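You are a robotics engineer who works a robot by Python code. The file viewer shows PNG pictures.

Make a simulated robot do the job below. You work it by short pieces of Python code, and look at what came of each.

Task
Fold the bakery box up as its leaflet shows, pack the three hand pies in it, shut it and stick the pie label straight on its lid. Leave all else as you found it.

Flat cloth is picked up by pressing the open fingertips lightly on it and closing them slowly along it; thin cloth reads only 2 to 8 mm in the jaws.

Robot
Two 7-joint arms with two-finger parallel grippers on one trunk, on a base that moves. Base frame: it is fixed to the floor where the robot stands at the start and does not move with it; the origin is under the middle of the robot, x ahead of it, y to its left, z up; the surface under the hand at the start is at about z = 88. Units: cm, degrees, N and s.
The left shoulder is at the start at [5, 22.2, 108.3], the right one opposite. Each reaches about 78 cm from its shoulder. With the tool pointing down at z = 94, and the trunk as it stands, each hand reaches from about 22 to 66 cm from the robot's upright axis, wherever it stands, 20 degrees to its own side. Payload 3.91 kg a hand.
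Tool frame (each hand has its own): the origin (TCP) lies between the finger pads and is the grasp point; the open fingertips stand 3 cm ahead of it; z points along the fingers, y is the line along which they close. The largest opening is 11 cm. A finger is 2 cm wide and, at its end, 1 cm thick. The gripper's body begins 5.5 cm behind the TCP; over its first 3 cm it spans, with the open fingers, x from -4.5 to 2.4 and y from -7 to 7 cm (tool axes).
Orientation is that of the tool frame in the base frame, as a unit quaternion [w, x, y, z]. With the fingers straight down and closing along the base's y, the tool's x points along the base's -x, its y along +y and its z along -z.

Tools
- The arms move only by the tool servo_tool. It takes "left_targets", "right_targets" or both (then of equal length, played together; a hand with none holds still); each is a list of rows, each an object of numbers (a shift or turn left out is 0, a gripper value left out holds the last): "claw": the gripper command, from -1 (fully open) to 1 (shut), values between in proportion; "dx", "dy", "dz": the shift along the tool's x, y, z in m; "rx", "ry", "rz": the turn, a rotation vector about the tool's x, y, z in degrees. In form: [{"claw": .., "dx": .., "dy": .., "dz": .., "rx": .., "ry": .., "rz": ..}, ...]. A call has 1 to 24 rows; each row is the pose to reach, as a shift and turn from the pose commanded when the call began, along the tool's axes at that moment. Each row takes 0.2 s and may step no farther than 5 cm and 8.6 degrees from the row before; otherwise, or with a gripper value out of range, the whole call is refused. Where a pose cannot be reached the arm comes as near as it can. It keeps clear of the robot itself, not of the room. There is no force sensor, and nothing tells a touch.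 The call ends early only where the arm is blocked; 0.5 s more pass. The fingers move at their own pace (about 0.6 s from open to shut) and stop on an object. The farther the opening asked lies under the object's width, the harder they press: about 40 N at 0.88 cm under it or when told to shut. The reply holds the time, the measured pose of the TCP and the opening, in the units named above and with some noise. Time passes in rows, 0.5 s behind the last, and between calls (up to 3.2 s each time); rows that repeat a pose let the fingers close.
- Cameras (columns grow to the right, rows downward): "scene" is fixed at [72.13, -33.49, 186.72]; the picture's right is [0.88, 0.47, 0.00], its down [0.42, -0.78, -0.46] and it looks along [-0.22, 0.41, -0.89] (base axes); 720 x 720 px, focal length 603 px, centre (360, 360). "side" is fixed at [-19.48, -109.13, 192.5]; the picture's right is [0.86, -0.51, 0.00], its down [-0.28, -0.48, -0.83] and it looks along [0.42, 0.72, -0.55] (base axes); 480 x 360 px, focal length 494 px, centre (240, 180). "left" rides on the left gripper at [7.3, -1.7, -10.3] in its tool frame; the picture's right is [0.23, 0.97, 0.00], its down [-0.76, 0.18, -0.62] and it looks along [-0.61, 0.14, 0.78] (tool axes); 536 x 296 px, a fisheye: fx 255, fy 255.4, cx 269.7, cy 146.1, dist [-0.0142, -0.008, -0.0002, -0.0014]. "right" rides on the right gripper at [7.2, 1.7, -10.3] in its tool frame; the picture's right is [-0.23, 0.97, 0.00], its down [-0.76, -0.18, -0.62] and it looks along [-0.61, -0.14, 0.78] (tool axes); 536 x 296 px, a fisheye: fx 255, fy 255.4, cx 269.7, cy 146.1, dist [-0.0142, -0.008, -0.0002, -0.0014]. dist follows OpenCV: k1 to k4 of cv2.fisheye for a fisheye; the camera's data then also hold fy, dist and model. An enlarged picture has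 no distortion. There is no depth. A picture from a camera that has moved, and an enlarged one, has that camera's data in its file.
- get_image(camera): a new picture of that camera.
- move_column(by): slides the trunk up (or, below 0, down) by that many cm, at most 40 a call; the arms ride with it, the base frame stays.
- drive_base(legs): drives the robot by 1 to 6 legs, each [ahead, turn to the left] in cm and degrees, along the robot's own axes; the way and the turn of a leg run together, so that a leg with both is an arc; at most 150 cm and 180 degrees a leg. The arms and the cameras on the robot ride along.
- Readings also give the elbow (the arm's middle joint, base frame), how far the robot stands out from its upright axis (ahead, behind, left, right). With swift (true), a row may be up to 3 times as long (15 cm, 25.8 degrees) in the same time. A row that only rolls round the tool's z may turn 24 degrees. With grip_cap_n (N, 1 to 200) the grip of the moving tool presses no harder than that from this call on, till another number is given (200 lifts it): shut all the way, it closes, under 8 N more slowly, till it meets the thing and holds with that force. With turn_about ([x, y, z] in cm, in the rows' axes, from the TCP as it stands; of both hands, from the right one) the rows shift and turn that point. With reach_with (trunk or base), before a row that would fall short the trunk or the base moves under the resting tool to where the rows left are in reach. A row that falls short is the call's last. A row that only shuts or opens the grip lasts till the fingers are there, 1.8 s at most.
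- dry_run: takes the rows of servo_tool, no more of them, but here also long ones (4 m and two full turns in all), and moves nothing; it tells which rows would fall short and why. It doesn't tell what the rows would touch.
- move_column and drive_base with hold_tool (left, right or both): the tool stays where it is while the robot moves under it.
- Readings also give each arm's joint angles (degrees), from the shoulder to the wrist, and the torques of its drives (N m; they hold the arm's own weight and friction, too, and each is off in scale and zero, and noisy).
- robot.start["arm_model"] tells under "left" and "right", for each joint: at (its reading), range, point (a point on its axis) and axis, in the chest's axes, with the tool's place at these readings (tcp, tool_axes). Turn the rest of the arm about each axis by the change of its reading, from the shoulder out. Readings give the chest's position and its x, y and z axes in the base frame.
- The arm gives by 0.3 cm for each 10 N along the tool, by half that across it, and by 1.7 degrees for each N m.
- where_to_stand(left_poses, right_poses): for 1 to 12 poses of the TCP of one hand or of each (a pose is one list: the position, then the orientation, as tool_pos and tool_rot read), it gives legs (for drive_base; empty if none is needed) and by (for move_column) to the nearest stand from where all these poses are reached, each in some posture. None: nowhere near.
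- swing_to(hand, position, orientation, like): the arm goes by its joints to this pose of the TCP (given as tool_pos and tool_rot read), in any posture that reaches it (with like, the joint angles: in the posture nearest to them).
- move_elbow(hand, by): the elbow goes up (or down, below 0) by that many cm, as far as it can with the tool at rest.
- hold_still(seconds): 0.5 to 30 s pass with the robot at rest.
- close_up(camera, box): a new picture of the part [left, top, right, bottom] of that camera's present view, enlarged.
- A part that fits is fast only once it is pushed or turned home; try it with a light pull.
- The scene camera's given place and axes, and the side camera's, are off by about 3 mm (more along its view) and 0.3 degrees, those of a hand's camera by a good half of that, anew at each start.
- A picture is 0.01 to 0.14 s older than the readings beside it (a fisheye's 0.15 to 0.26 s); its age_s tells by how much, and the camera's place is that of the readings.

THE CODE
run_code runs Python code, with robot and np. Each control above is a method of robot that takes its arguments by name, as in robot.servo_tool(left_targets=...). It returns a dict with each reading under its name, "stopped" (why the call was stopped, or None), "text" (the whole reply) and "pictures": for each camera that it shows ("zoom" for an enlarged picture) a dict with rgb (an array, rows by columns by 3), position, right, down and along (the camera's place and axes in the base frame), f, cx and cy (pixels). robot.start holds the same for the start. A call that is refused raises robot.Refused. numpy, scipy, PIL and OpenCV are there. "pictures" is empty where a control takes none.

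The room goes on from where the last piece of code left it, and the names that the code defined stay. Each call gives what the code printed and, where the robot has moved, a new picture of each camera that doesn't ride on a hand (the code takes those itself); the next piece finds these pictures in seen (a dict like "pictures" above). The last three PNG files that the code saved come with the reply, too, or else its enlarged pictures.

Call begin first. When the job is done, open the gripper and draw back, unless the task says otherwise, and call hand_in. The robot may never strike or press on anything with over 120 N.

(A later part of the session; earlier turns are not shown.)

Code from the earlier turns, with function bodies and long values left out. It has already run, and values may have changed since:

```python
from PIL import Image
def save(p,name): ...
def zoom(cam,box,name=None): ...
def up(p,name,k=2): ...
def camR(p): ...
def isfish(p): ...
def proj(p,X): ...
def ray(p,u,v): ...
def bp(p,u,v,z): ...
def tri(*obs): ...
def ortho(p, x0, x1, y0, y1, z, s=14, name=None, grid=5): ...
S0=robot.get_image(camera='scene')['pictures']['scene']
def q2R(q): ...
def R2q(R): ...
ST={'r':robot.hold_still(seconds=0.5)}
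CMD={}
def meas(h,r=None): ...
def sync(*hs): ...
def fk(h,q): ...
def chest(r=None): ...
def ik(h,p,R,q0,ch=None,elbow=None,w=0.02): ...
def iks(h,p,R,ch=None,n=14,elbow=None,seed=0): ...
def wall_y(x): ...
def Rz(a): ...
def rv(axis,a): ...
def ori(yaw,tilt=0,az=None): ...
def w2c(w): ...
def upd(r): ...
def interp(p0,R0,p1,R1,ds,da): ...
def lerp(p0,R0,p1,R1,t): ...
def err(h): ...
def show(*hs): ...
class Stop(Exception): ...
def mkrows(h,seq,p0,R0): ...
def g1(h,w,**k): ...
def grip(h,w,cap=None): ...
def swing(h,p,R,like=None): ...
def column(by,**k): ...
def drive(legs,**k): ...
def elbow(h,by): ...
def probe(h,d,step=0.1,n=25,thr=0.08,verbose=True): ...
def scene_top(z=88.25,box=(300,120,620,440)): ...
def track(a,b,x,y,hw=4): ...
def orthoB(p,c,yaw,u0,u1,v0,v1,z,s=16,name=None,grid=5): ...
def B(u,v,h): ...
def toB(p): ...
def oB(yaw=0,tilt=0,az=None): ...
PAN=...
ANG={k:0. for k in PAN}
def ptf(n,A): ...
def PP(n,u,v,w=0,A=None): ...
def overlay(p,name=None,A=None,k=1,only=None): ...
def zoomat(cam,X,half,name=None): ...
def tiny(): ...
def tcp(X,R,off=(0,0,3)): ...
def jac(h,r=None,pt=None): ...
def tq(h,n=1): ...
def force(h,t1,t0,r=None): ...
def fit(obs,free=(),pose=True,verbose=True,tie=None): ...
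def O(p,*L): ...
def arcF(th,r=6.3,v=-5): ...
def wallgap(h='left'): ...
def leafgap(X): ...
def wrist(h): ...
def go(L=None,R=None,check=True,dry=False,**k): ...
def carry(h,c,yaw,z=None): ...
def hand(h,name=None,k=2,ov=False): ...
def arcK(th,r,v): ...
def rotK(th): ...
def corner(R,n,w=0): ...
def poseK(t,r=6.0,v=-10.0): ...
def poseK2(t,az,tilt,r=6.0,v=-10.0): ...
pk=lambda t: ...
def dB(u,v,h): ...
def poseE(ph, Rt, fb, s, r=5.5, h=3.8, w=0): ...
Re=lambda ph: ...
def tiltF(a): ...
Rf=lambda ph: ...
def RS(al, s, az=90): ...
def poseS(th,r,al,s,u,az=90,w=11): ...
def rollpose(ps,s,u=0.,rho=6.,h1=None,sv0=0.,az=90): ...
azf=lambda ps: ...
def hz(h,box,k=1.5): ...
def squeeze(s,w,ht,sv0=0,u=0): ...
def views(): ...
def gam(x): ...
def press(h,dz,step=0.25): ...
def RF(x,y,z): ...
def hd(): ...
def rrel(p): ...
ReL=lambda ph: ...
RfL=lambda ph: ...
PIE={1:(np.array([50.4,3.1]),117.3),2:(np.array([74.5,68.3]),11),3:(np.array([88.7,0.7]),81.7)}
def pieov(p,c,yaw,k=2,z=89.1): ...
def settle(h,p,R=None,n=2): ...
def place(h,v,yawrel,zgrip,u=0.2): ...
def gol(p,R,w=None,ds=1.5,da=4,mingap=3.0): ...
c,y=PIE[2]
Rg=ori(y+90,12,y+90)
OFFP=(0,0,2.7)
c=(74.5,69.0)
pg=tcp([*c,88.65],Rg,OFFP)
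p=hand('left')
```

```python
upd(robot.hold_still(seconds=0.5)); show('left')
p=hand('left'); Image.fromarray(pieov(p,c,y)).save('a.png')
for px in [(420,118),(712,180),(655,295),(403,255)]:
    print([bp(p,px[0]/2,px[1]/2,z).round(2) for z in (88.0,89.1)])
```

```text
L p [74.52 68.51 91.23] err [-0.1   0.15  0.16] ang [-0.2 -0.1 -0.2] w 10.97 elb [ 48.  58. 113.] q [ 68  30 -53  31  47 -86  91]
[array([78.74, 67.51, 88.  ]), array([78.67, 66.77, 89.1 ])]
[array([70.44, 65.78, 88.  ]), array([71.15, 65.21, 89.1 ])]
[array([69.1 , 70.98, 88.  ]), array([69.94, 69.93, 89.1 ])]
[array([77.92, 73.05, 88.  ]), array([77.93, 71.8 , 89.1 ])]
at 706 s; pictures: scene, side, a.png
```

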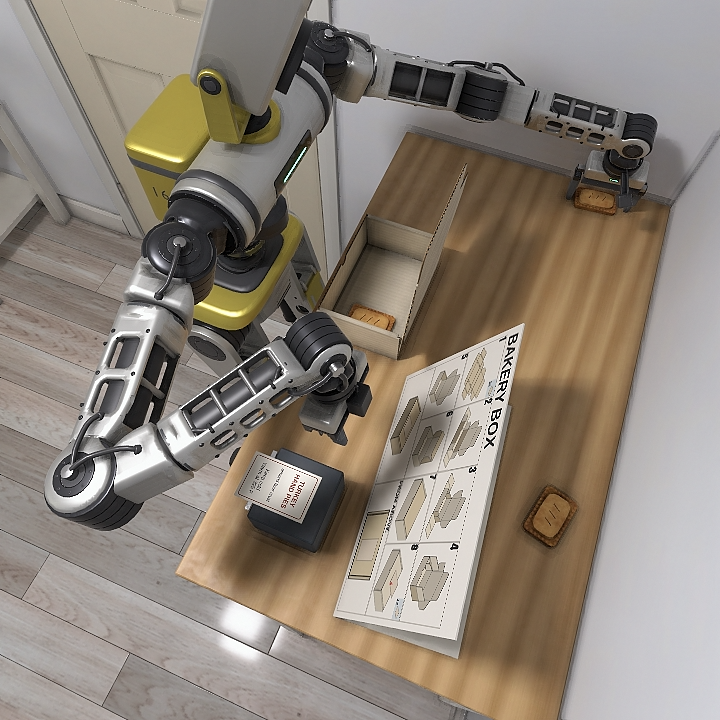

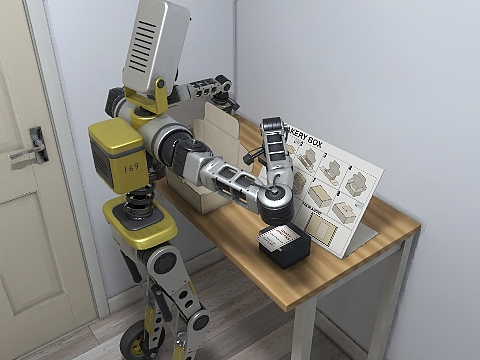

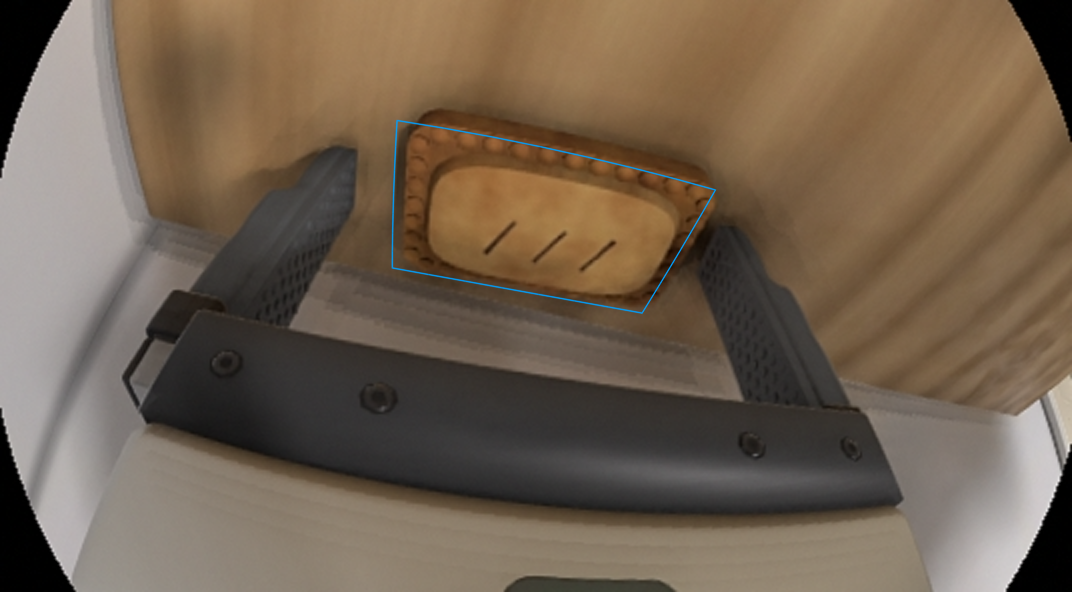

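```python
g1('left',(CMD['left'][0]+[-0.1,-0.15,0.2],None),ds=0.3); show('left')
grip('left',6.5,cap=8); upd(robot.hold_still(seconds=1.2)); show('left'); ZG2=meas('left')[0][2]
g1('left',(CMD['left'][0]+[0,0,2.0],None),ds=0.5); show('left')
gol(CMD['left'][0]+[0,-3,5.0],Rg); show('left'); print(wallgap(),ZG2)
p=hand('left','a.png')
```

```text
L p [74.53 68.38 91.39] err [0.01 0.17 0.12] ang [-0.2 -0.2 -0.2] w 10.97 elb [ 47.  58. 113.] q [ 67  31 -52  33  47 -87  92]
L p [74.51 68.39 91.39] err [-0.01  0.18  0.12] ang [-0.   0.1 -0.1] w 8.57 elb [ 47.  58. 113.] q [ 67  31 -53  33  47 -87  92]
L p [74.56 68.29 93.44] err [0.04 0.08 0.17] ang [-0.   0.1 -0.1] w 8.57 elb [ 47.  59. 113.] q [ 68  32 -52  36  47 -90  93]
L p [74.55 65.26 98.42] err [0.03 0.05 0.15] ang [ 0.1 -0.  -0.1] w 8.57 elb [ 47.  60. 114.] q [ 71  35 -54  48  50 -99 100]
6.206999999999994 91.39
at 712 s; pictures: scene, side, a.png
```

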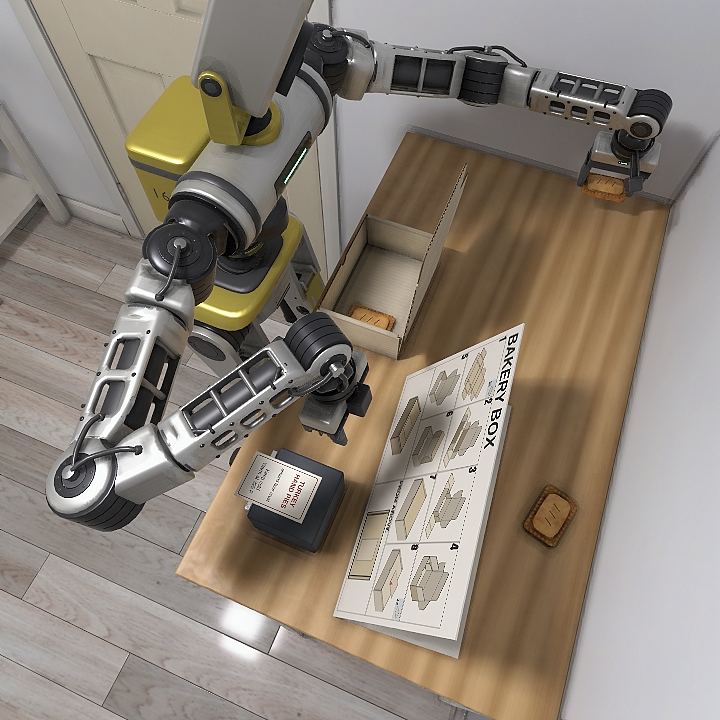

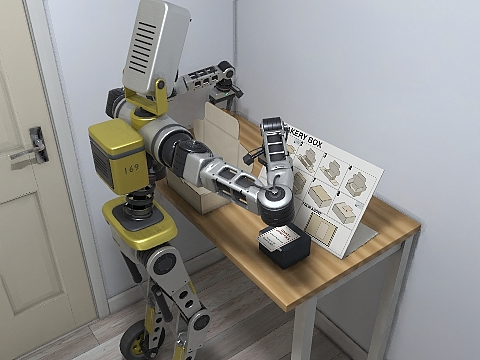

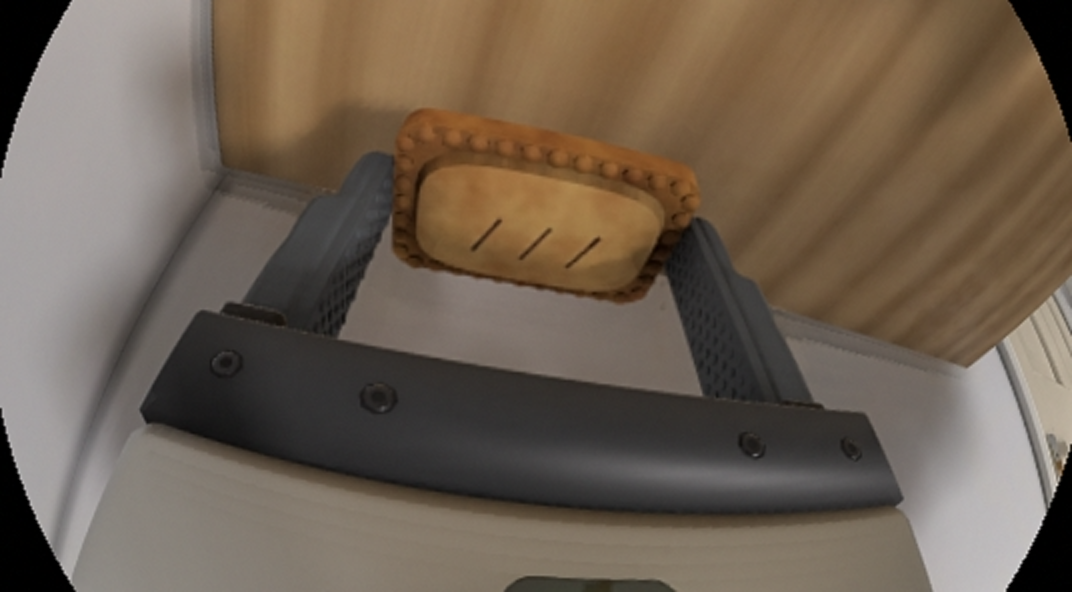

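```python
Rp=ori(95.7,12,95.7)
gol([75.5,61,102.5],Rp); show('left'); print(wallgap())
drive([[-34,0]]); show(); print(wallgap(), toB(CMD['left'][0]))
tiny()
```

```text
L p [ 75.18  61.19 102.45] err [-0.32  0.19 -0.05] ang [ 0.3 -0.   0. ] w 8.57 elb [ 47.  59. 116.] q [  74   34  -54   55   50 -106  100]
6.686
None [-12.87, 16.05, 5.7] [63.7, 29.3, 44.3, 57.8]
L p [ 41.05  57.92 102.52] err [0. 0. 0.] ang [0. 0. 0.] w 8.57 elb [ 13.  56. 115.] q [  74   33  -54   54   50 -106  100]
R p [ 20.79  -9.63 107.96] err [0. 0. 0.] ang [0. 0. 0.] w 4.05 elb [  4. -34. 121.] q [ 73  81 -59 138  92 -97  56]
6.386000000000003 [-0.76 32.15 14.32]
at 717 s; pictures: scene, side, t.png
```

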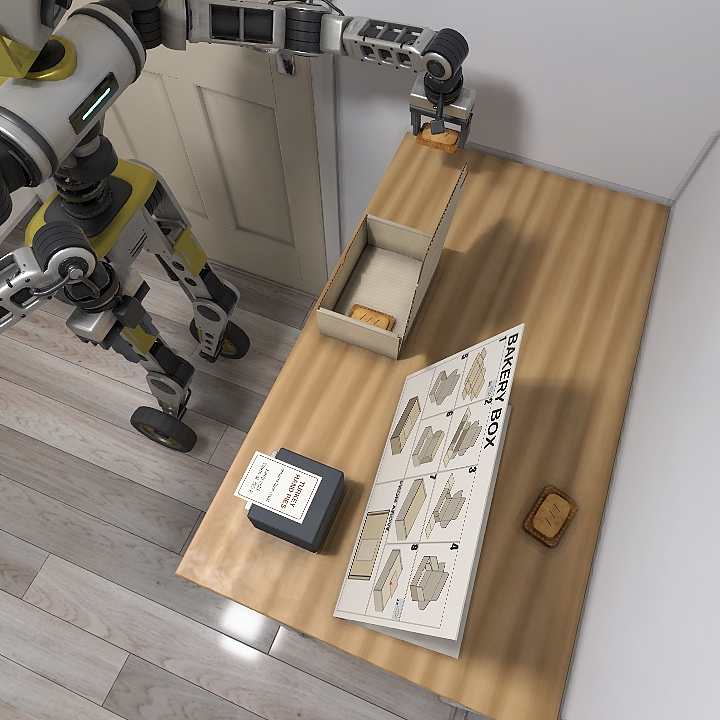

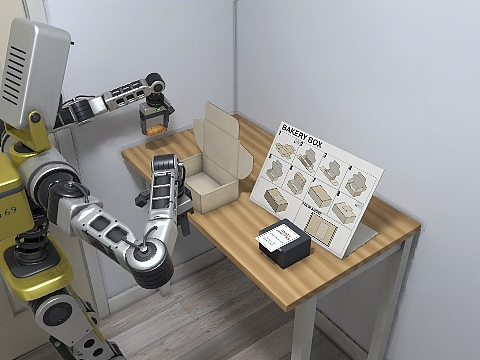

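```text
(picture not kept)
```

```python
g1('left',[(B(-1.0,20,14.3),Rp),(B(-1.0,6.05,14.3),Rp),(B(0.2,6.05,14.0),Rp),(B(0.2,6.05,3.6),Rp)],dry=True)
gol(B(-1.0,20,14.3),Rp); show('left'); print(wallgap())
gol(B(-1.0,6.05,14.3),Rp); show('left'); print(wallgap())
p=hand('left','a.png',ov=True)
zoomat('scene',B(0,0,8),100,'b.png')
```

```text
dry: every row is in reach
L p [ 42.06  45.9  102.23] err [ 0.04  0.1  -0.27] ang [ 0.1 -0.   0. ] w 8.57 elb [ 16.  51. 114.] q [  72   22  -53   59   48 -111  114]
12.329999999999998
L p [ 43.44  31.92 102.56] err [ 0.04 -0.    0.06] ang [ 0.1 -0.  -0.1] w 8.57 elb [ 19.  41. 116.] q [  76    3  -56   48   46 -111  124]
21.777
at 726 s; pictures: scene, side, a.png, b.png
```

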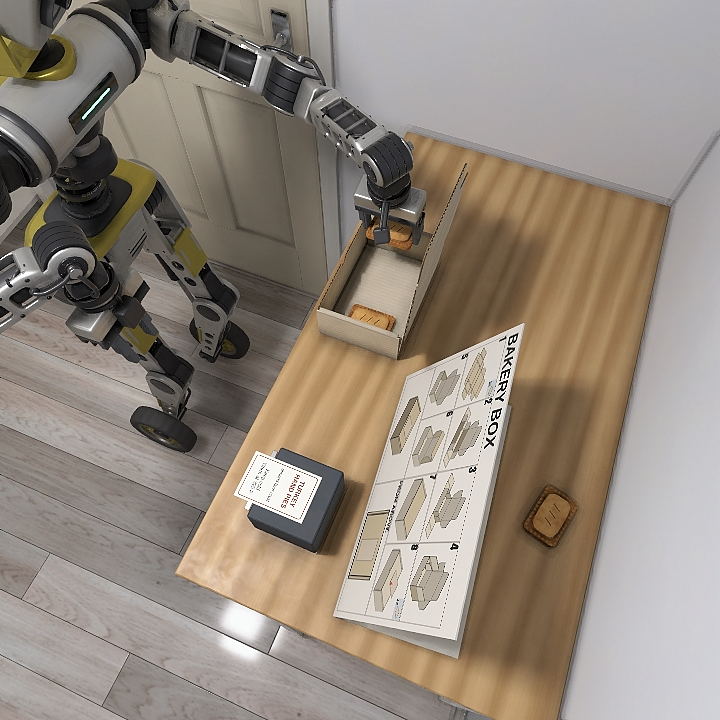

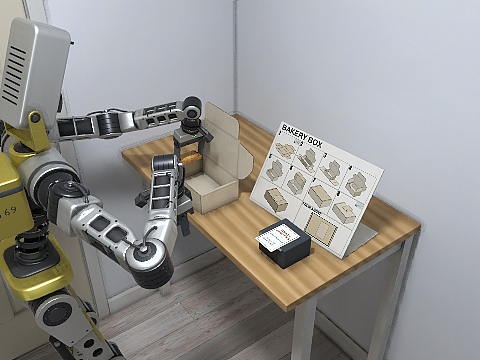

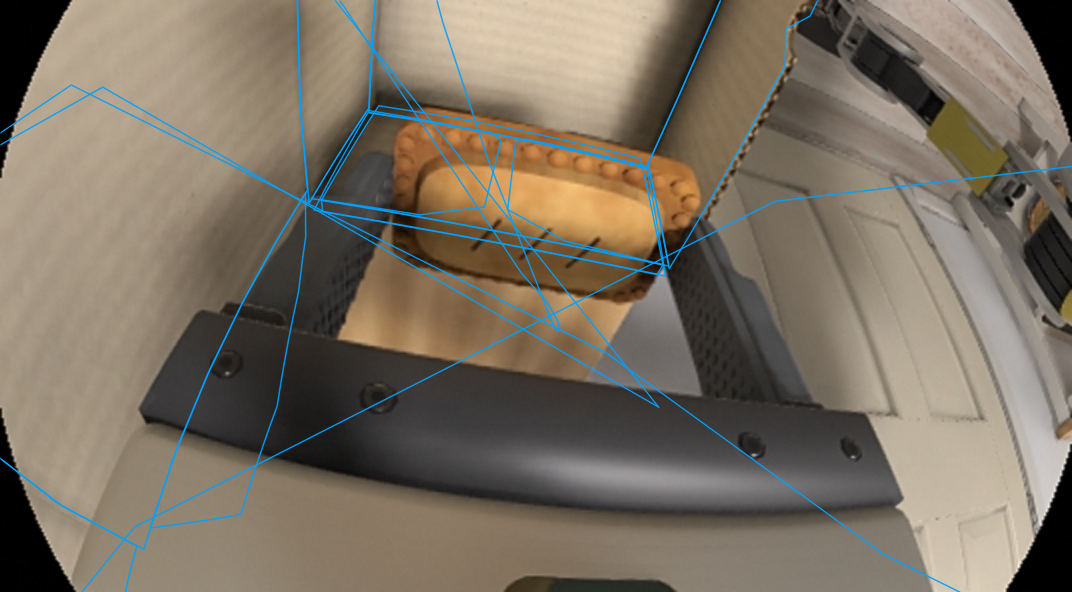

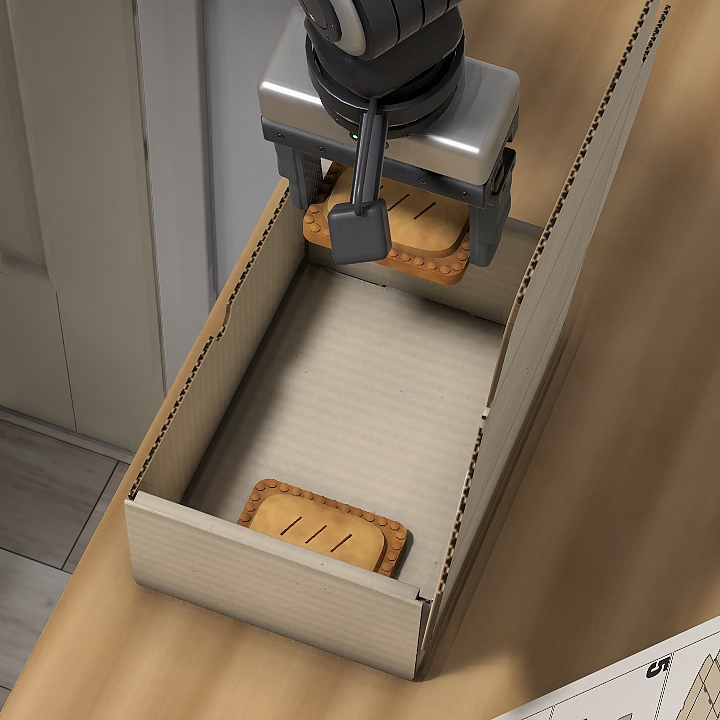

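```python
h='left'
g1(h,(B(0.1,6.05,13.5),Rp)); settle(h,B(0.1,6.05,13.5),n=1)
g1(h,(CMD[h][0]-[0,0,8.5],None),ds=1.2); settle(h,B(0.1,6.05,5.0),n=2); show(h)
g1(h,(CMD[h][0]-[0,0,meas(h)[0][2]-(ZG2+0.27)],None),ds=0.3); show(h)
g1(h,(None,None,9.7),cap=20); upd(robot.hold_still(seconds=0.6)); show(h)
g1(h,(CMD[h][0]+[0,0,3],None),ds=0.7); g1(h,(CMD[h][0]+[0,0,7.5],None),ds=1.5); show(h)
p=hand('left','a.png')
zoomat('scene',B(0,0,8),100,'b.png')
```

```text
L p [44.46 32.01 93.18] err [-0.19 -0.05  0.  ] ang [0.  0.  0.1] w 8.57 elb [ 18.  39. 113.] q [ 70  -1 -58  36  42 -97 120]
L p [44.53 31.97 91.5 ] err [-0.12 -0.09 -0.16] ang [ 0.   0.1 -0.1] w 8.57 elb [ 18.  38. 112.] q [ 69  -3 -58  32  41 -94 119]
L p [44.61 32.11 91.55] err [-0.04  0.05 -0.11] ang [0.  0.  0.1] w 9.74 elb [ 18.  38. 112.] q [ 69  -3 -58  32  41 -94 119]
L p [ 44.55  32.12 102.2 ] err [-0.1   0.06  0.04] ang [ 0.  -0.1 -0.1] w 9.74 elb [ 19.  40. 116.] q [  78    1  -57   41   46 -108  121]
at 735 s; pictures: scene, side, a.png, b.png
```

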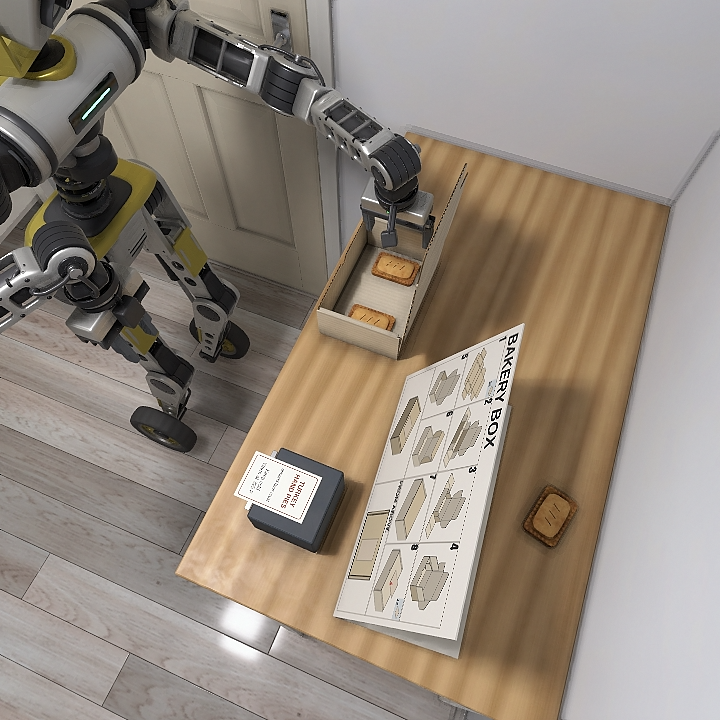

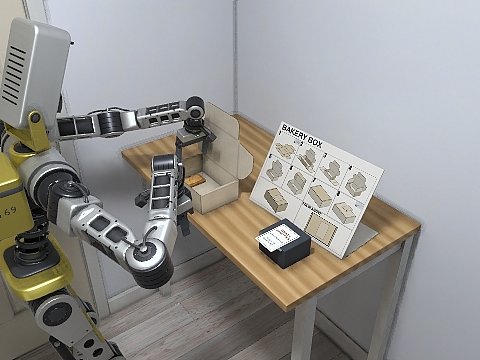

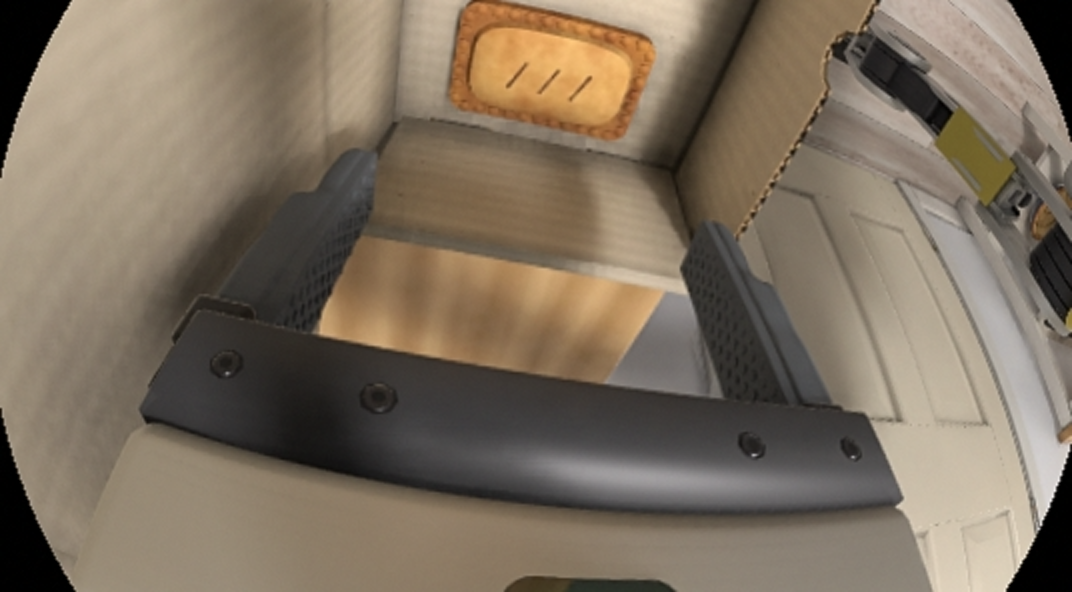

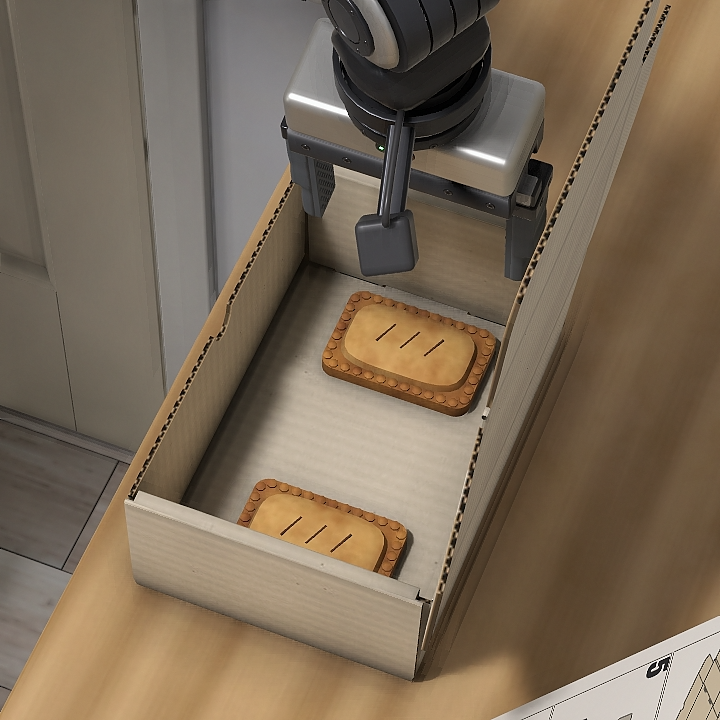

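```python
def chf(x,y,hdg,z=121.7): return (np.array([x,y,z],float),Rz(hdg))
ch0=chf(0,0,0)
qR=ST['r']['right_joint angles']; qL=ST['r']['left_joint angles']
for p_ in [(31,-29,108),(35,-12,104),(40,-12,102),(45,-15,102),(35,-5,102),(40,0,102)]:
    out=[]
    for el in [(20,-25,160),(20,-60,120),(10,-25,90)]:
        q,e,E=ik('right',p_,ori(0),qR,ch0,elbow=el); out.append((E.round(0),round(e,1)))
    print(p_,out)
print()
R3=ori(-8.3,0)
for pose in [(55,-58,96),(58,-56,100),(52,-56,92),(60,-56,104),(56,-54,96)]:
  for tilt in (0,8):
    R3=ori(-8.3,tilt,-8.3); pg3=tcp([88.7,0.7,88.65],R3,OFFP)
    q0=[70,30,-53,35,47,-90,90]; out=[]
    for el in [None,(80,-25,160),(120,-25,120)]:
        q,e,E=ik('right',pg3,R3,q0,chf(*pose),elbow=el); out.append((E.round(0),round(e,1),q.round(0)))
    print(pose,tilt,*out,sep='\n   ')
print(bp(S0,50,215,0),bp(S0,0,250,0), bp(S0,668,205,88), bp(S0,560,719,88), bp(S0,177,574,88))
```

```text
(31, -29, 108) [(array([ 11., -50., 131.]), 0.0), (array([ 13., -51., 120.]), 0.0), (array([ 15., -50., 115.]), 0.0)]
(35, -12, 104) [(array([ 24., -29., 144.]), 0.0), (array([ 29., -40., 121.]), 0.0), (array([ 28., -37., 111.]), 0.0)]
(40, -12, 102) [(array([ 27., -29., 141.]), 0.0), (array([ 30., -39., 120.]), 0.0), (array([ 29., -36., 109.]), 0.0)]
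(45, -15, 102) [(array([ 28., -31., 138.]), 0.0), (array([ 29., -39., 121.]), 0.0), (array([ 29., -36., 110.]), 0.0)]
(35, -5, 102) [(array([ 25., -20., 144.]), 0.0), (array([ 32., -34., 120.]), 0.0), (array([ 31., -31., 109.]), 0.0)]
(40, 0, 102) [(array([ 26., -15., 141.]), 0.0), (array([ 34., -28., 120.]), 0.0), (array([ 32., -25., 110.]), 0.0)]

(55, -58, 96)
   0
   (array([ 92., -28., 110.]), 0.0, array([ 57.,  39., -44.,  54.,  56., -93., 108.]))
   (array([ 91., -25., 123.]), 0.0, array([  98.,   39., -138.,   54.,  123.,  -61.,  108.]))
   (array([ 94., -27., 118.]), 0.0, array([ 80.,  45., -96.,  54.,  92., -75., 113.]))
(55, -58, 96)
   8
   (array([ 91., -27., 110.]), 0.0, array([ 59.,  37., -48.,  55.,  51., -95., 112.]))
   (array([ 90., -24., 123.]), 0.0, array([  97.,   36., -137.,   55.,  115.,  -64.,  116.]))
   (array([ 93., -26., 117.]), 0.0, array([ 80.,  42., -96.,  55.,  84., -79., 118.]))
(58, -56, 100)
   0
   (array([ 97., -27., 109.]), 0.0, array([ 49.,  48., -42.,  70.,  61., -94., 118.]))
   (array([ 95., -22., 126.]), 0.0, array([ 107.,   44., -147.,   70.,  122.,  -54.,  118.]))
   (array([ 99., -25., 118.]), 0.0, array([ 79.,  55., -95.,  70.,  89., -75., 124.]))
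(58, -56, 100)
   8
   (array([ 96., -26., 109.]), 0.0, array([ 52.,  45., -46.,  70.,  54., -98., 121.]))
   (array([ 93., -21., 127.]), 0.0, array([ 106.,   40., -147.,   70.,  115.,  -58.,  125.]))
   (array([ 97., -24., 118.]), 0.0, array([ 79.,  52., -95.,  70.,  81., -80., 129.]))
(52, -56, 92)
   0
   (array([ 90., -28., 110.]), 0.0, array([ 58.,  38., -45.,  53.,  56., -93., 105.]))
   (array([ 90., -25., 124.]), 0.0, array([  98.,   36., -141.,   53.,  127.,  -60.,  104.]))
   (array([ 92., -27., 118.]), 0.0, array([ 81.,  44., -97.,  53.,  93., -75., 110.]))
(52, -56, 92)
   8
   (array([ 90., -27., 110.]), 0.0, array([ 60.,  36., -49.,  54.,  50., -95., 109.]))
   (array([ 88., -24., 125.]), 0.1, array([ 100.,   31., -147.,   54.,  124.,  -60.,  111.]))
   (array([ 91., -26., 117.]), 0.0, array([ 80.,  41., -97.,  54.,  84., -78., 116.]))
(60, -56, 104)
   0
   (array([ 99., -26., 110.]), 0.0, array([ 46.,  54., -42.,  76.,  64., -93., 123.]))
   (array([ 97., -22., 127.]), 0.0, array([ 109.,   50., -147.,   76.,  116.,  -54.,  123.]))
   (array([101., -24., 118.]), 0.0, array([ 77.,  61., -93.,  76.,  87., -75., 128.]))
(60, -56, 104)
   8
   (array([ 98., -25., 109.]), 0.0, array([ 48.,  50., -45.,  76.,  57., -98., 126.]))
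   (array([ 95., -20., 127.]), 0.0, array([ 108.,   46., -147.,   76.,  110.,  -58.,  131.]))
   (array([ 99., -23., 118.]), 0.0, array([ 77.,  57., -93.,  76.,  80., -81., 133.]))
(56, -54, 96)
   0
   (array([ 96., -27., 109.]), 0.0, array([ 50.,  46., -43.,  71.,  60., -95., 117.]))
   (array([ 95., -23., 126.]), 0.1, array([ 104.,   45., -141.,   71.,  116.,  -56.,  118.]))
   (array([ 98., -25., 118.]), 0.0, array([ 80.,  53., -96.,  71.,  89., -74., 122.]))
(56, -54, 96)
   8
   (array([ 95., -26., 109.]), 0.0, array([ 52.,  44., -47.,  71.,  53., -98., 120.]))
   (array([ 93., -21., 127.]), 0.0, array([ 106.,   38., -147.,   71.,  115.,  -57.,  124.]))
   (array([ 97., -24., 118.]), 0.0, array([ 79.,  50., -96.,  71.,  81., -80., 128.]))
[-113.1    51.13    0.  ] [-118.3    28.68    0.  ] [88.35 75.29 88.  ] [ 99.73 -25.34  88.  ] [ 40.56 -34.9   88.  ]
at 735 s; pictures: none, as the robot has not moved
```

```python
gol(B(-4,6,17),Rp,w=4); show('left')
gol(RF(46,4,105),oB(45,0)); show('left'); print(wallgap(), ST['r']['stands out'])
drive([[0,-75]]); show()
tiny()
```

```text
L p [ 40.39  31.56 105.06] err [-0.03 -0.01 -0.14] ang [-0.1  0.   0. ] w 4.74 elb [ 19.  44. 116.] q [  77    9  -61   62   56 -115  133]
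L p [ 32.35  24.61 104.87] err [-0.11  0.02 -0.13] ang [-0.1 -0.  -0.1] w 4.06 elb [ 17.  48. 118.] q [  81   18  -74   88   80 -103  113]
14.656000000000006 [51.8, 29.3, 36.2, 57.8]
None [-13.06, 16.16, -68.9] [51.8, 29.3, 36.1, 57.8]
L p [  7.61 -25.68 105.07] err [0. 0. 0.] ang [0. 0. 0.] w 4.06 elb [ 27.  -5. 117.] q [  81   18  -73   88   80 -103  113]
R p [-28.53 -23.68 107.87] err [0. 0. 0.] ang [0. 0. 0.] w 4.05 elb [-57. -13. 121.] q [ 73  81 -59 138  92 -97  56]
at 746 s; pictures: scene, side, t.png
```

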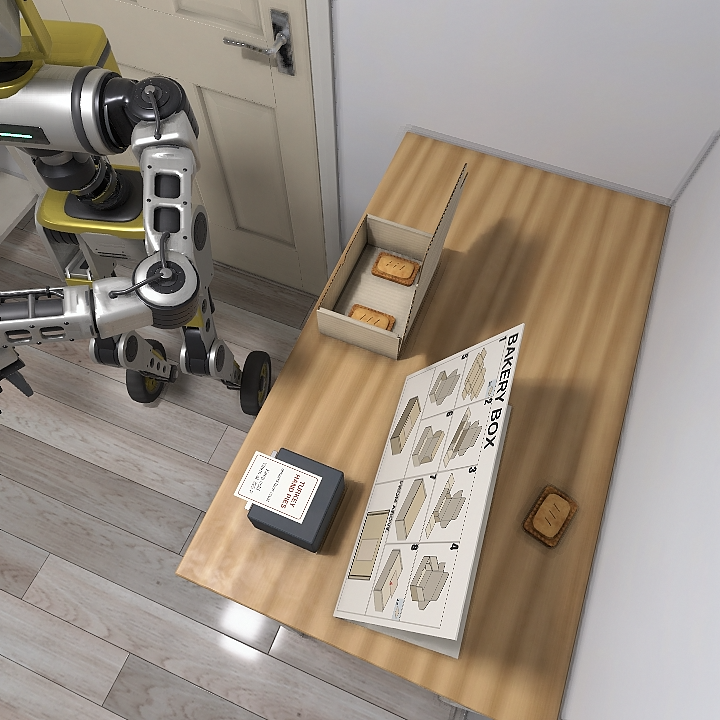

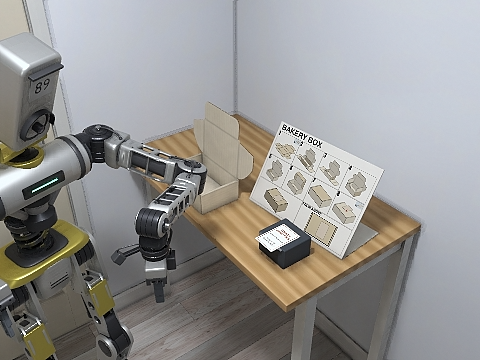

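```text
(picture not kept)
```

```python
drive([[0,-12],[35,0]])
H=hd()
go(L=(RF(35,13,105),ori(H,0)),R=(RF(35,-13,105),ori(H,0))); show()
elbow('left',25); elbow('right',25); sync()
print(rrel(ST['r']['left_elbow']),rrel(ST['r']['right_elbow']),ST['r']['stands out'])
a=hand('left');b=hand('right')
Image.fromarray(np.vstack([a['rgb'],b['rgb']]).astype(np.uint8)).resize((804,888)).save('a.png')
```

```text
None [-7.38, -19.31, -80.9] [51.7, 29.3, 36.1, 57.8]
L p [ 10.99 -51.73 105.17] err [-0.    0.08  0.17] ang [0.2 0.  0.3] w 4.06 elb [ 37. -41. 119.] q [  81   41  -74  123   89 -102   80]
R p [-14.61 -55.83 105.04] err [0.07 0.1  0.04] ang [-0.1 -0.1 -0. ] w 4.05 elb [-43. -54. 119.] q [  82   41  -76  123   90 -101   81]
None
L p [ 10.99 -51.74 105.12] err [-0.    0.07  0.12] ang [0.1 0.1 0.3] w 4.06 elb [ 27. -38. 143.] q [ 143   20 -145  123  128  -46   62]
None
R p [-14.57 -55.84 105.09] err [0.11 0.09 0.09] ang [-0.1 -0.1 -0.2] w 4.05 elb [-34. -47. 143.] q [ 143   19 -146  123  129  -45   62]
[ 23.9   31.13 143.16] [ 23.27 -31.19 143.27] [39.9, 29.3, 38.0, 37.5]
at 756 s; pictures: scene, side, a.png
```

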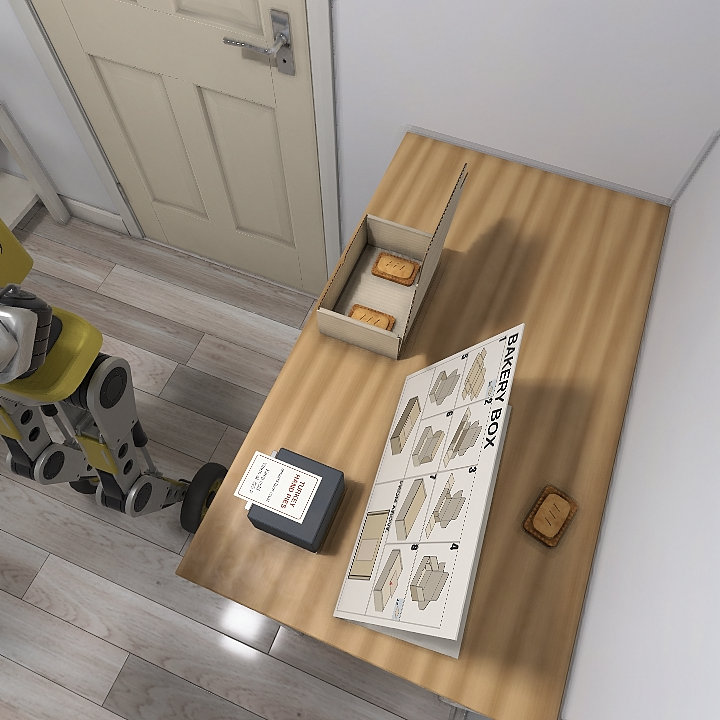

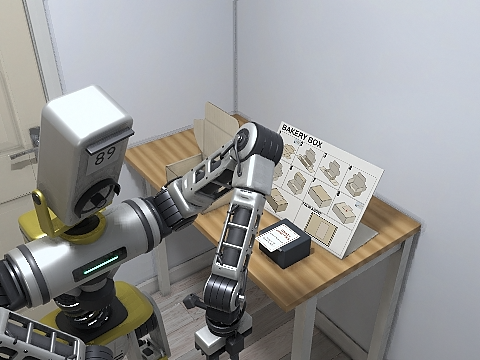

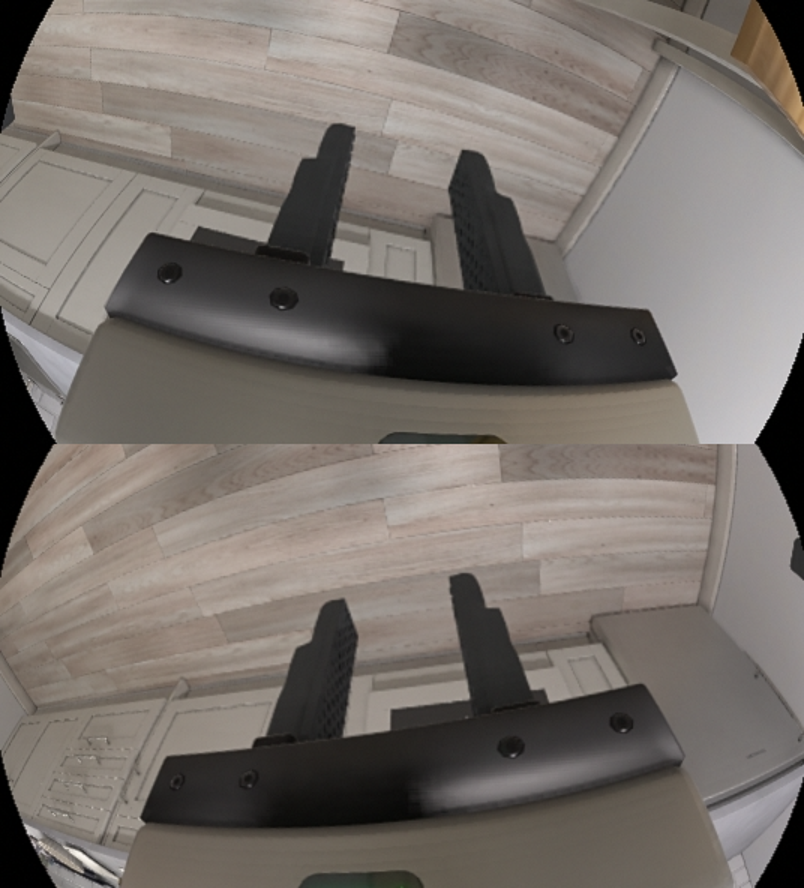

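```python
for px in [(20,133),(200,185),(435,215),(555,250),(660,60)]:
    print('L',bp(a,px[0]/1.5,px[1]/1.5,0).round(0))
for px in [(30,712),(180,682),(350,660),(595,618),(700,603),(715,480)]:
    print('R',bp(b,px[0]/1.5,(px[1]-444)/1.5,0).round(0))
```

```text
L [-160. -154.    0.]
L [ -39. -146.    0.]
L [  53. -124.    0.]
L [ 111. -121.   -0.]
L [ 99. -30.   0.]
R [-305. -167.    0.]
R [-125. -144.    0.]
R [ -42. -137.    0.]
R [  54. -124.    0.]
R [ 109. -117.    0.]
R [101. -62.   0.]
at 756 s; pictures: none, as the robot has not moved
```

```python
drive([[57,0]])
X,Y,H=ST['r']['robot x, y, heading']; tgt=np.array([55.4,-74.0]); d=tgt-[X,Y]; hh=np.degrees(np.arctan2(d[1],d[0]))
drive([[0,float(hh-H)],[float(np.linalg.norm(d)),0]])
tiny()
```

```text
None [1.42, -75.66, -81.2] [39.9, 29.3, 37.9, 37.6]
None [55.66, -73.34, 2.0] [39.9, 29.3, 38.0, 37.6]
at 767 s; pictures: scene, side, t.png
```

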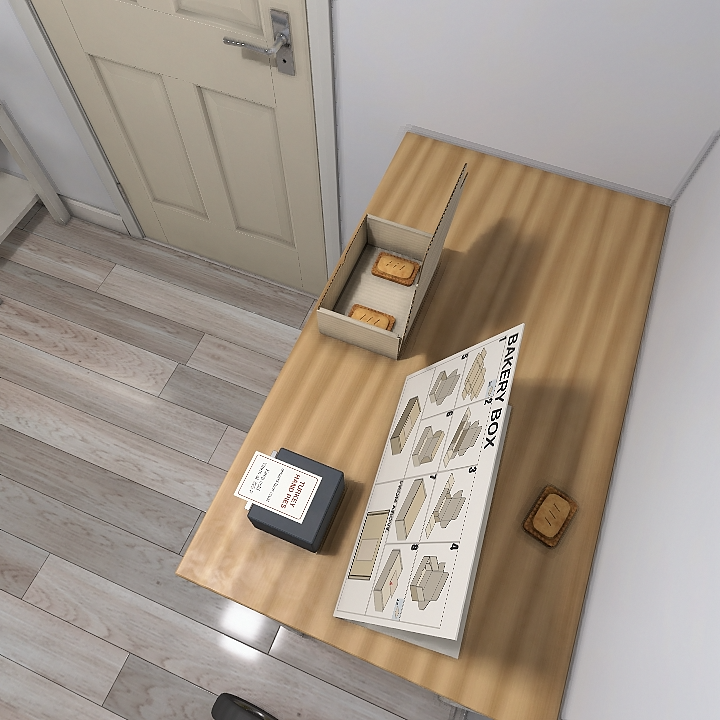

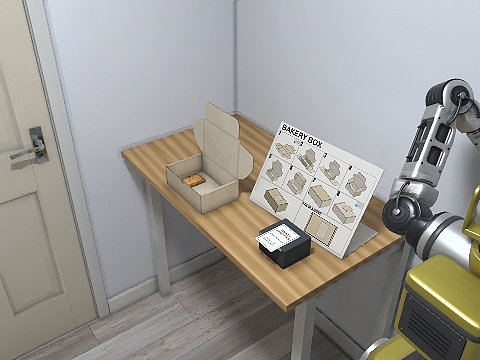

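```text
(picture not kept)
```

```python
drive([[0,94]]); show()
a=hand('right','a.png')
```

```text
None [56.05, -73.59, 94.5] [39.9, 29.3, 38.0, 37.7]
L p [ 40.33 -39.69 105.14] err [0. 0. 0.] ang [0. 0. 0.] w 4.06 elb [ 23. -53. 143.] q [ 142   20 -145  123  128  -46   62]
R p [ 66.04 -37.83 105.18] err [0. 0. 0.] ang [0. 0. 0.] w 4.05 elb [ 85. -48. 144.] q [ 143   19 -146  123  128  -45   62]
at 771 s; pictures: scene, side, a.png
```

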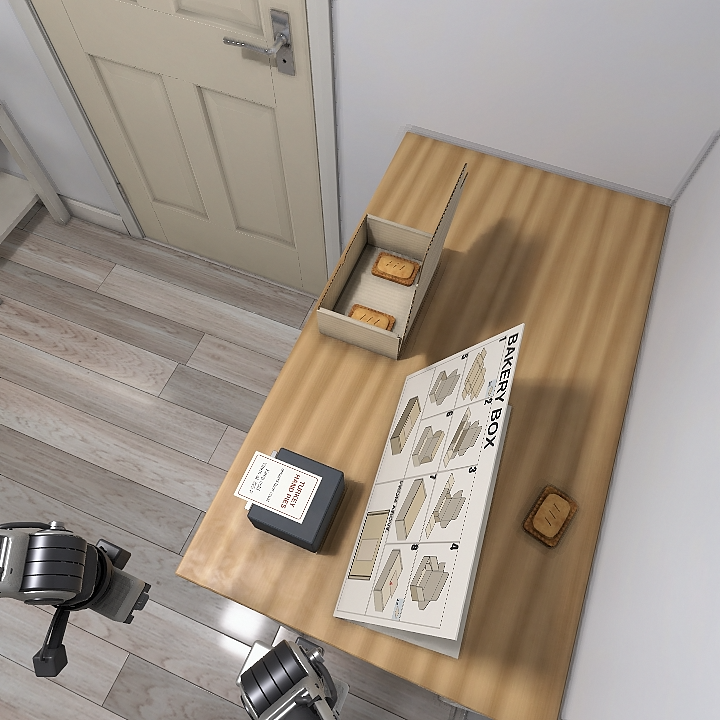

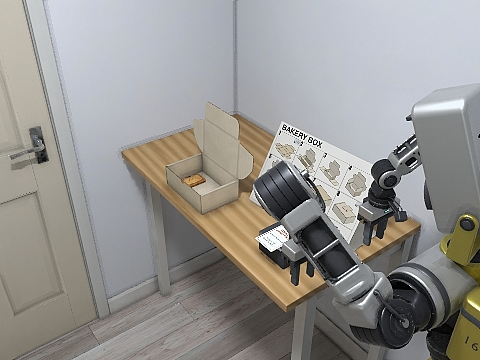

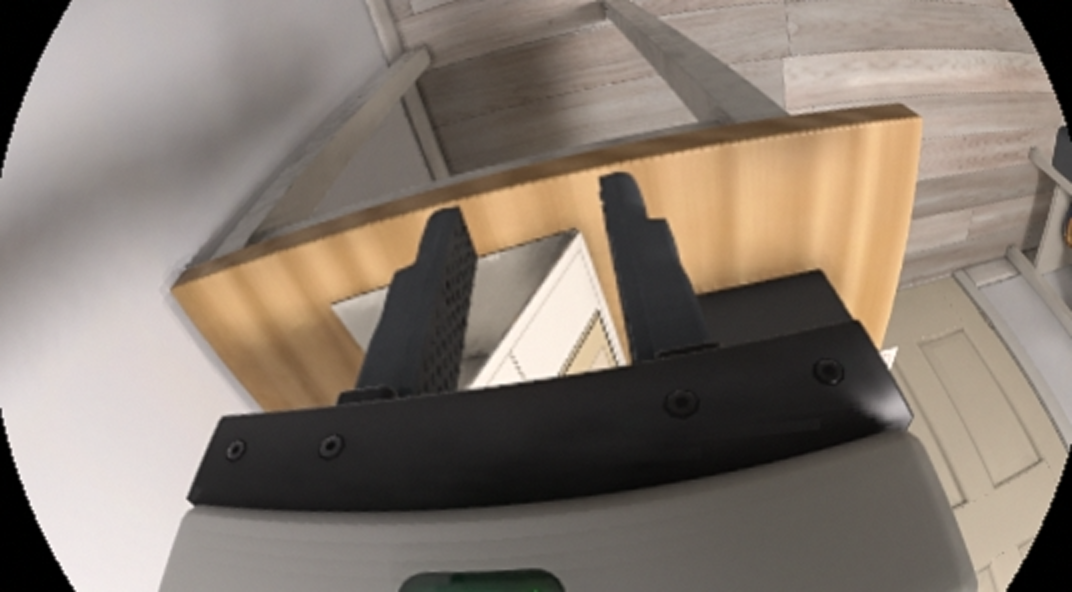

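```python
def wallx(y): return 88.35+0.113*(75.3-y)
def rgaps():
    c,C=chest(); q=ST['r']['right_joint angles']; P,Q,pts,_=fk('right',q); pts=np.array([C@x+c for x in pts])
    sh,el,wr=pts[1],np.array(ST['r']['right_elbow']),wrist('right'); p,R=meas('right')
    arm=np.vstack([np.linspace(sh,el,8),np.linspace(el,wr,8)])
    hp=np.array([p+R@np.array(x) for x in [(0,6.5,3),(0,-6.5,3),(-4.5,0,-7),(2.4,7,-6),(2.4,-7,-6),(-2.4,7,-6),(-2.4,-7,-6),(9,1.7,-9),(9,1.7,-12)]])
    gw=min(wallx(el[1])-el[0]-6.5,wallx(wr[1])-wr[0]-5.8,min(wallx(x[1])-x[0] for x in hp))
    ga=min(leafgap(x) for x in arm)-6.3; gh=min(leafgap(x) for x in hp)
    return np.array([gw,ga,gh])
def gor(p,R,w=None,ds=1.5,da=4,mingap=1.5):
    p0,R0=CMD['right']; p=np.asarray(p,float); R=R0 if R is None else R; n=interp(p0,R0,p,R,ds*2,da*2); lo=rgaps()
    for k in range(1,n+1):
        g0=rgaps(); a,b=lerp(p0,R0,p,R,k/n); go(R=(a,b,w),ds=ds,da=da); g=rgaps(); lo=np.minimum(lo,g)
        if np.any((g+np.minimum(0,g-g0)<mingap)&(g<g0-0.05)): show('right'); raise Stop('gaps %s'%g.round(1))
    print('least gaps wall, arm-leaflet, hand-leaflet',lo.round(1),'now',rgaps().round(1))
print(rgaps())
gor([60,-27,112],ori(75,12,100)); show('right')
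gor([60,-13,121],ori(45,24,110)); show('right')
tiny()
```

```text
[11.03 14.8  10.04]
least gaps wall, arm-leaflet, hand-leaflet [ 8.1 14.8  7.5] now [10.4 17.8  8.9]
R p [ 60.17 -27.01 111.76] err [ 0.17 -0.01 -0.24] ang [-0.1 -0.2 -0.1] w 4.05 elb [ 85. -44. 140.] q [ 131   20 -126  100  116  -63   84]
least gaps wall, arm-leaflet, hand-leaflet [10.4 17.8  8.9] now [14.4 19.8 12.6]
R p [ 59.9  -12.81 120.9 ] err [-0.1   0.19 -0.1 ] ang [ 0.1 -0.1 -0. ] w 4.05 elb [ 81. -42. 139.] q [ 126   13 -124   64  122  -65   90]
at 781 s; pictures: scene, side, t.png
```

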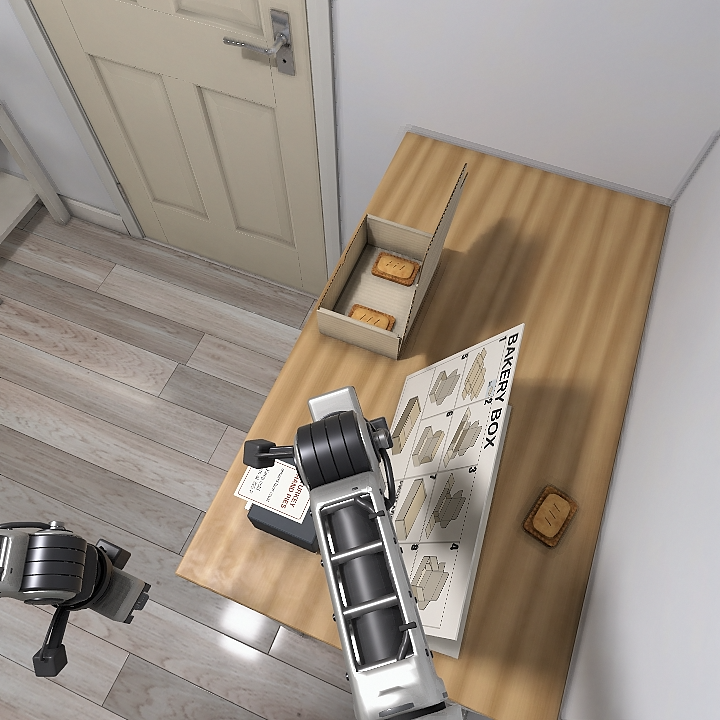

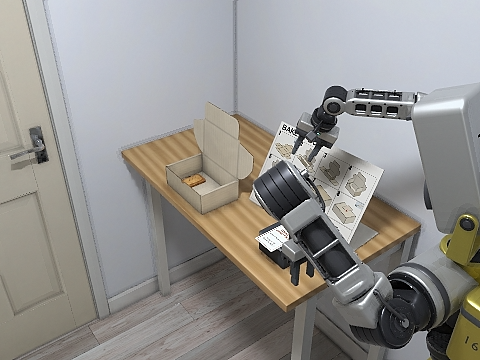

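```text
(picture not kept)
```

```python
gor([75,-9.5,121],ori(20,22,95)); show('right')
gor([89.5,-10,121],ori(-8.3,20,85)); show('right')
R3=ori(-8.3,6,-8.3)
gor([90.2,-14.5,104],R3); show('right')
a=hand('right'); Image.fromarray(pieov(a,*PIE[3])).save('a.png')
```

```text
R p [ 72.49 -10.19 120.95] err [-0.01 -0.11 -0.05] ang [-0.2 -0.1 -0.1] w 4.05 elb [ 87. -43. 137.] q [ 125   25 -125   61  116  -71   98]
Traceback (most recent call last):
  File "code112", line 1, in <module>
    gor([75,-9.5,121],ori(20,22,95)); show('right')
    ~~~^^^^^^^^^^^^^^^^^^^^^^^^^^^^^
  File "code111", line 14, in gor
    if np.any((g+np.minimum(0,g-g0)<mingap)&(g<g0-0.05)): show('right'); raise Stop('gaps %s'%g.round(1))
                                                                         ^^^^^^^^^^^^^^^^^^^^^^^^^^^^^^^^
Stop: gaps [ 8.6 17.1  3. ]
at 785 s; pictures: scene, side
```

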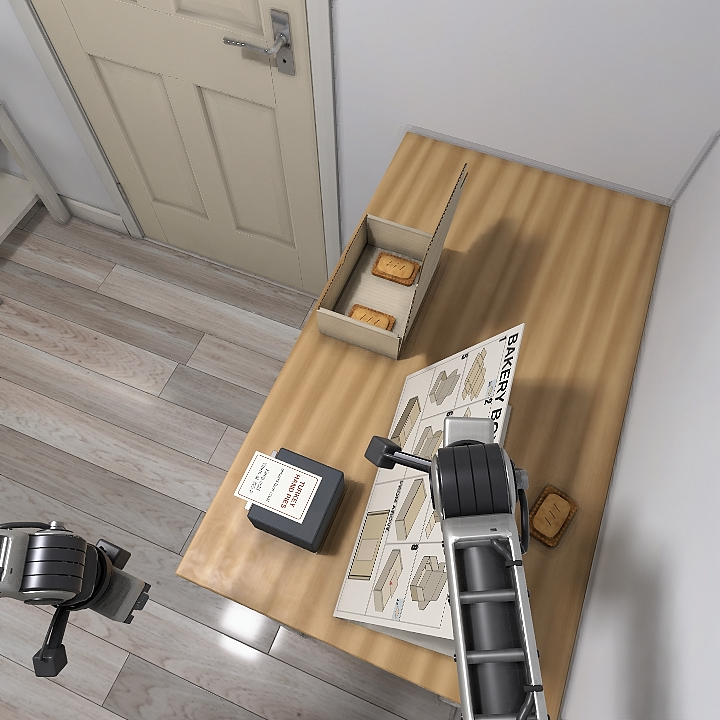

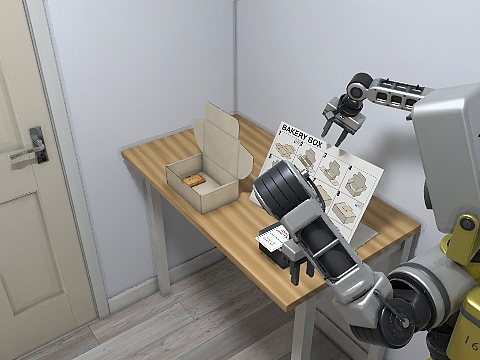

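```python
gor([72.5,-10,123.2],None)
gor([76,-9.5,123.2],ori(20,22,95)); show('right')
gor([89.5,-10,123.2],ori(-8.3,20,85)); show('right')
R3=ori(-8.3,6,-8.3)
gor([91,-14.5,104],R3); show('right')
a=hand('right'); Image.fromarray(pieov(a,*PIE[3])).save('a.png')
```

```text
least gaps wall, arm-leaflet, hand-leaflet [ 8.6 17.1  3. ] now [ 9.  18.6  4.6]
least gaps wall, arm-leaflet, hand-leaflet [ 7.9 18.4  3.5] now [ 7.9 18.4  3.5]
R p [ 76.05  -9.25 123.08] err [ 0.05  0.25 -0.12] ang [ 0.3 -0.2  0. ] w 4.05 elb [ 87. -43. 137.] q [ 125   26 -123   55  116  -75   96]
least gaps wall, arm-leaflet, hand-leaflet [ 3.  18.4  3.5] now [ 3.  19.8 11.2]
R p [ 89.57  -9.88 122.91] err [ 0.07  0.12 -0.29] ang [-0.2  0.1 -0.1] w 4.05 elb [ 92. -44. 135.] q [ 123   37 -121   48  111  -82  109]
R p [ 90.23 -11.23 117.59] err [ 0.3   0.06 -0.12] ang [ 0.1 -0.1  0.1] w 4.05 elb [ 94. -44. 133.] q [ 120   39 -122   52  109  -82  111]
Traceback (most recent call last):
  File "code113", line 5, in <module>
    gor([91,-14.5,104],R3); show('right')
    ~~~^^^^^^^^^^^^^^^^^^^
  File "code111", line 14, in gor
    if np.any((g+np.minimum(0,g-g0)<mingap)&(g<g0-0.05)): show('right'); raise Stop('gaps %s'%g.round(1))
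                                                                         ^^^^^^^^^^^^^^^^^^^^^^^^^^^^^^^^
Stop: gaps [ 1.8 16.9 10.5]
at 794 s; pictures: scene, side
```

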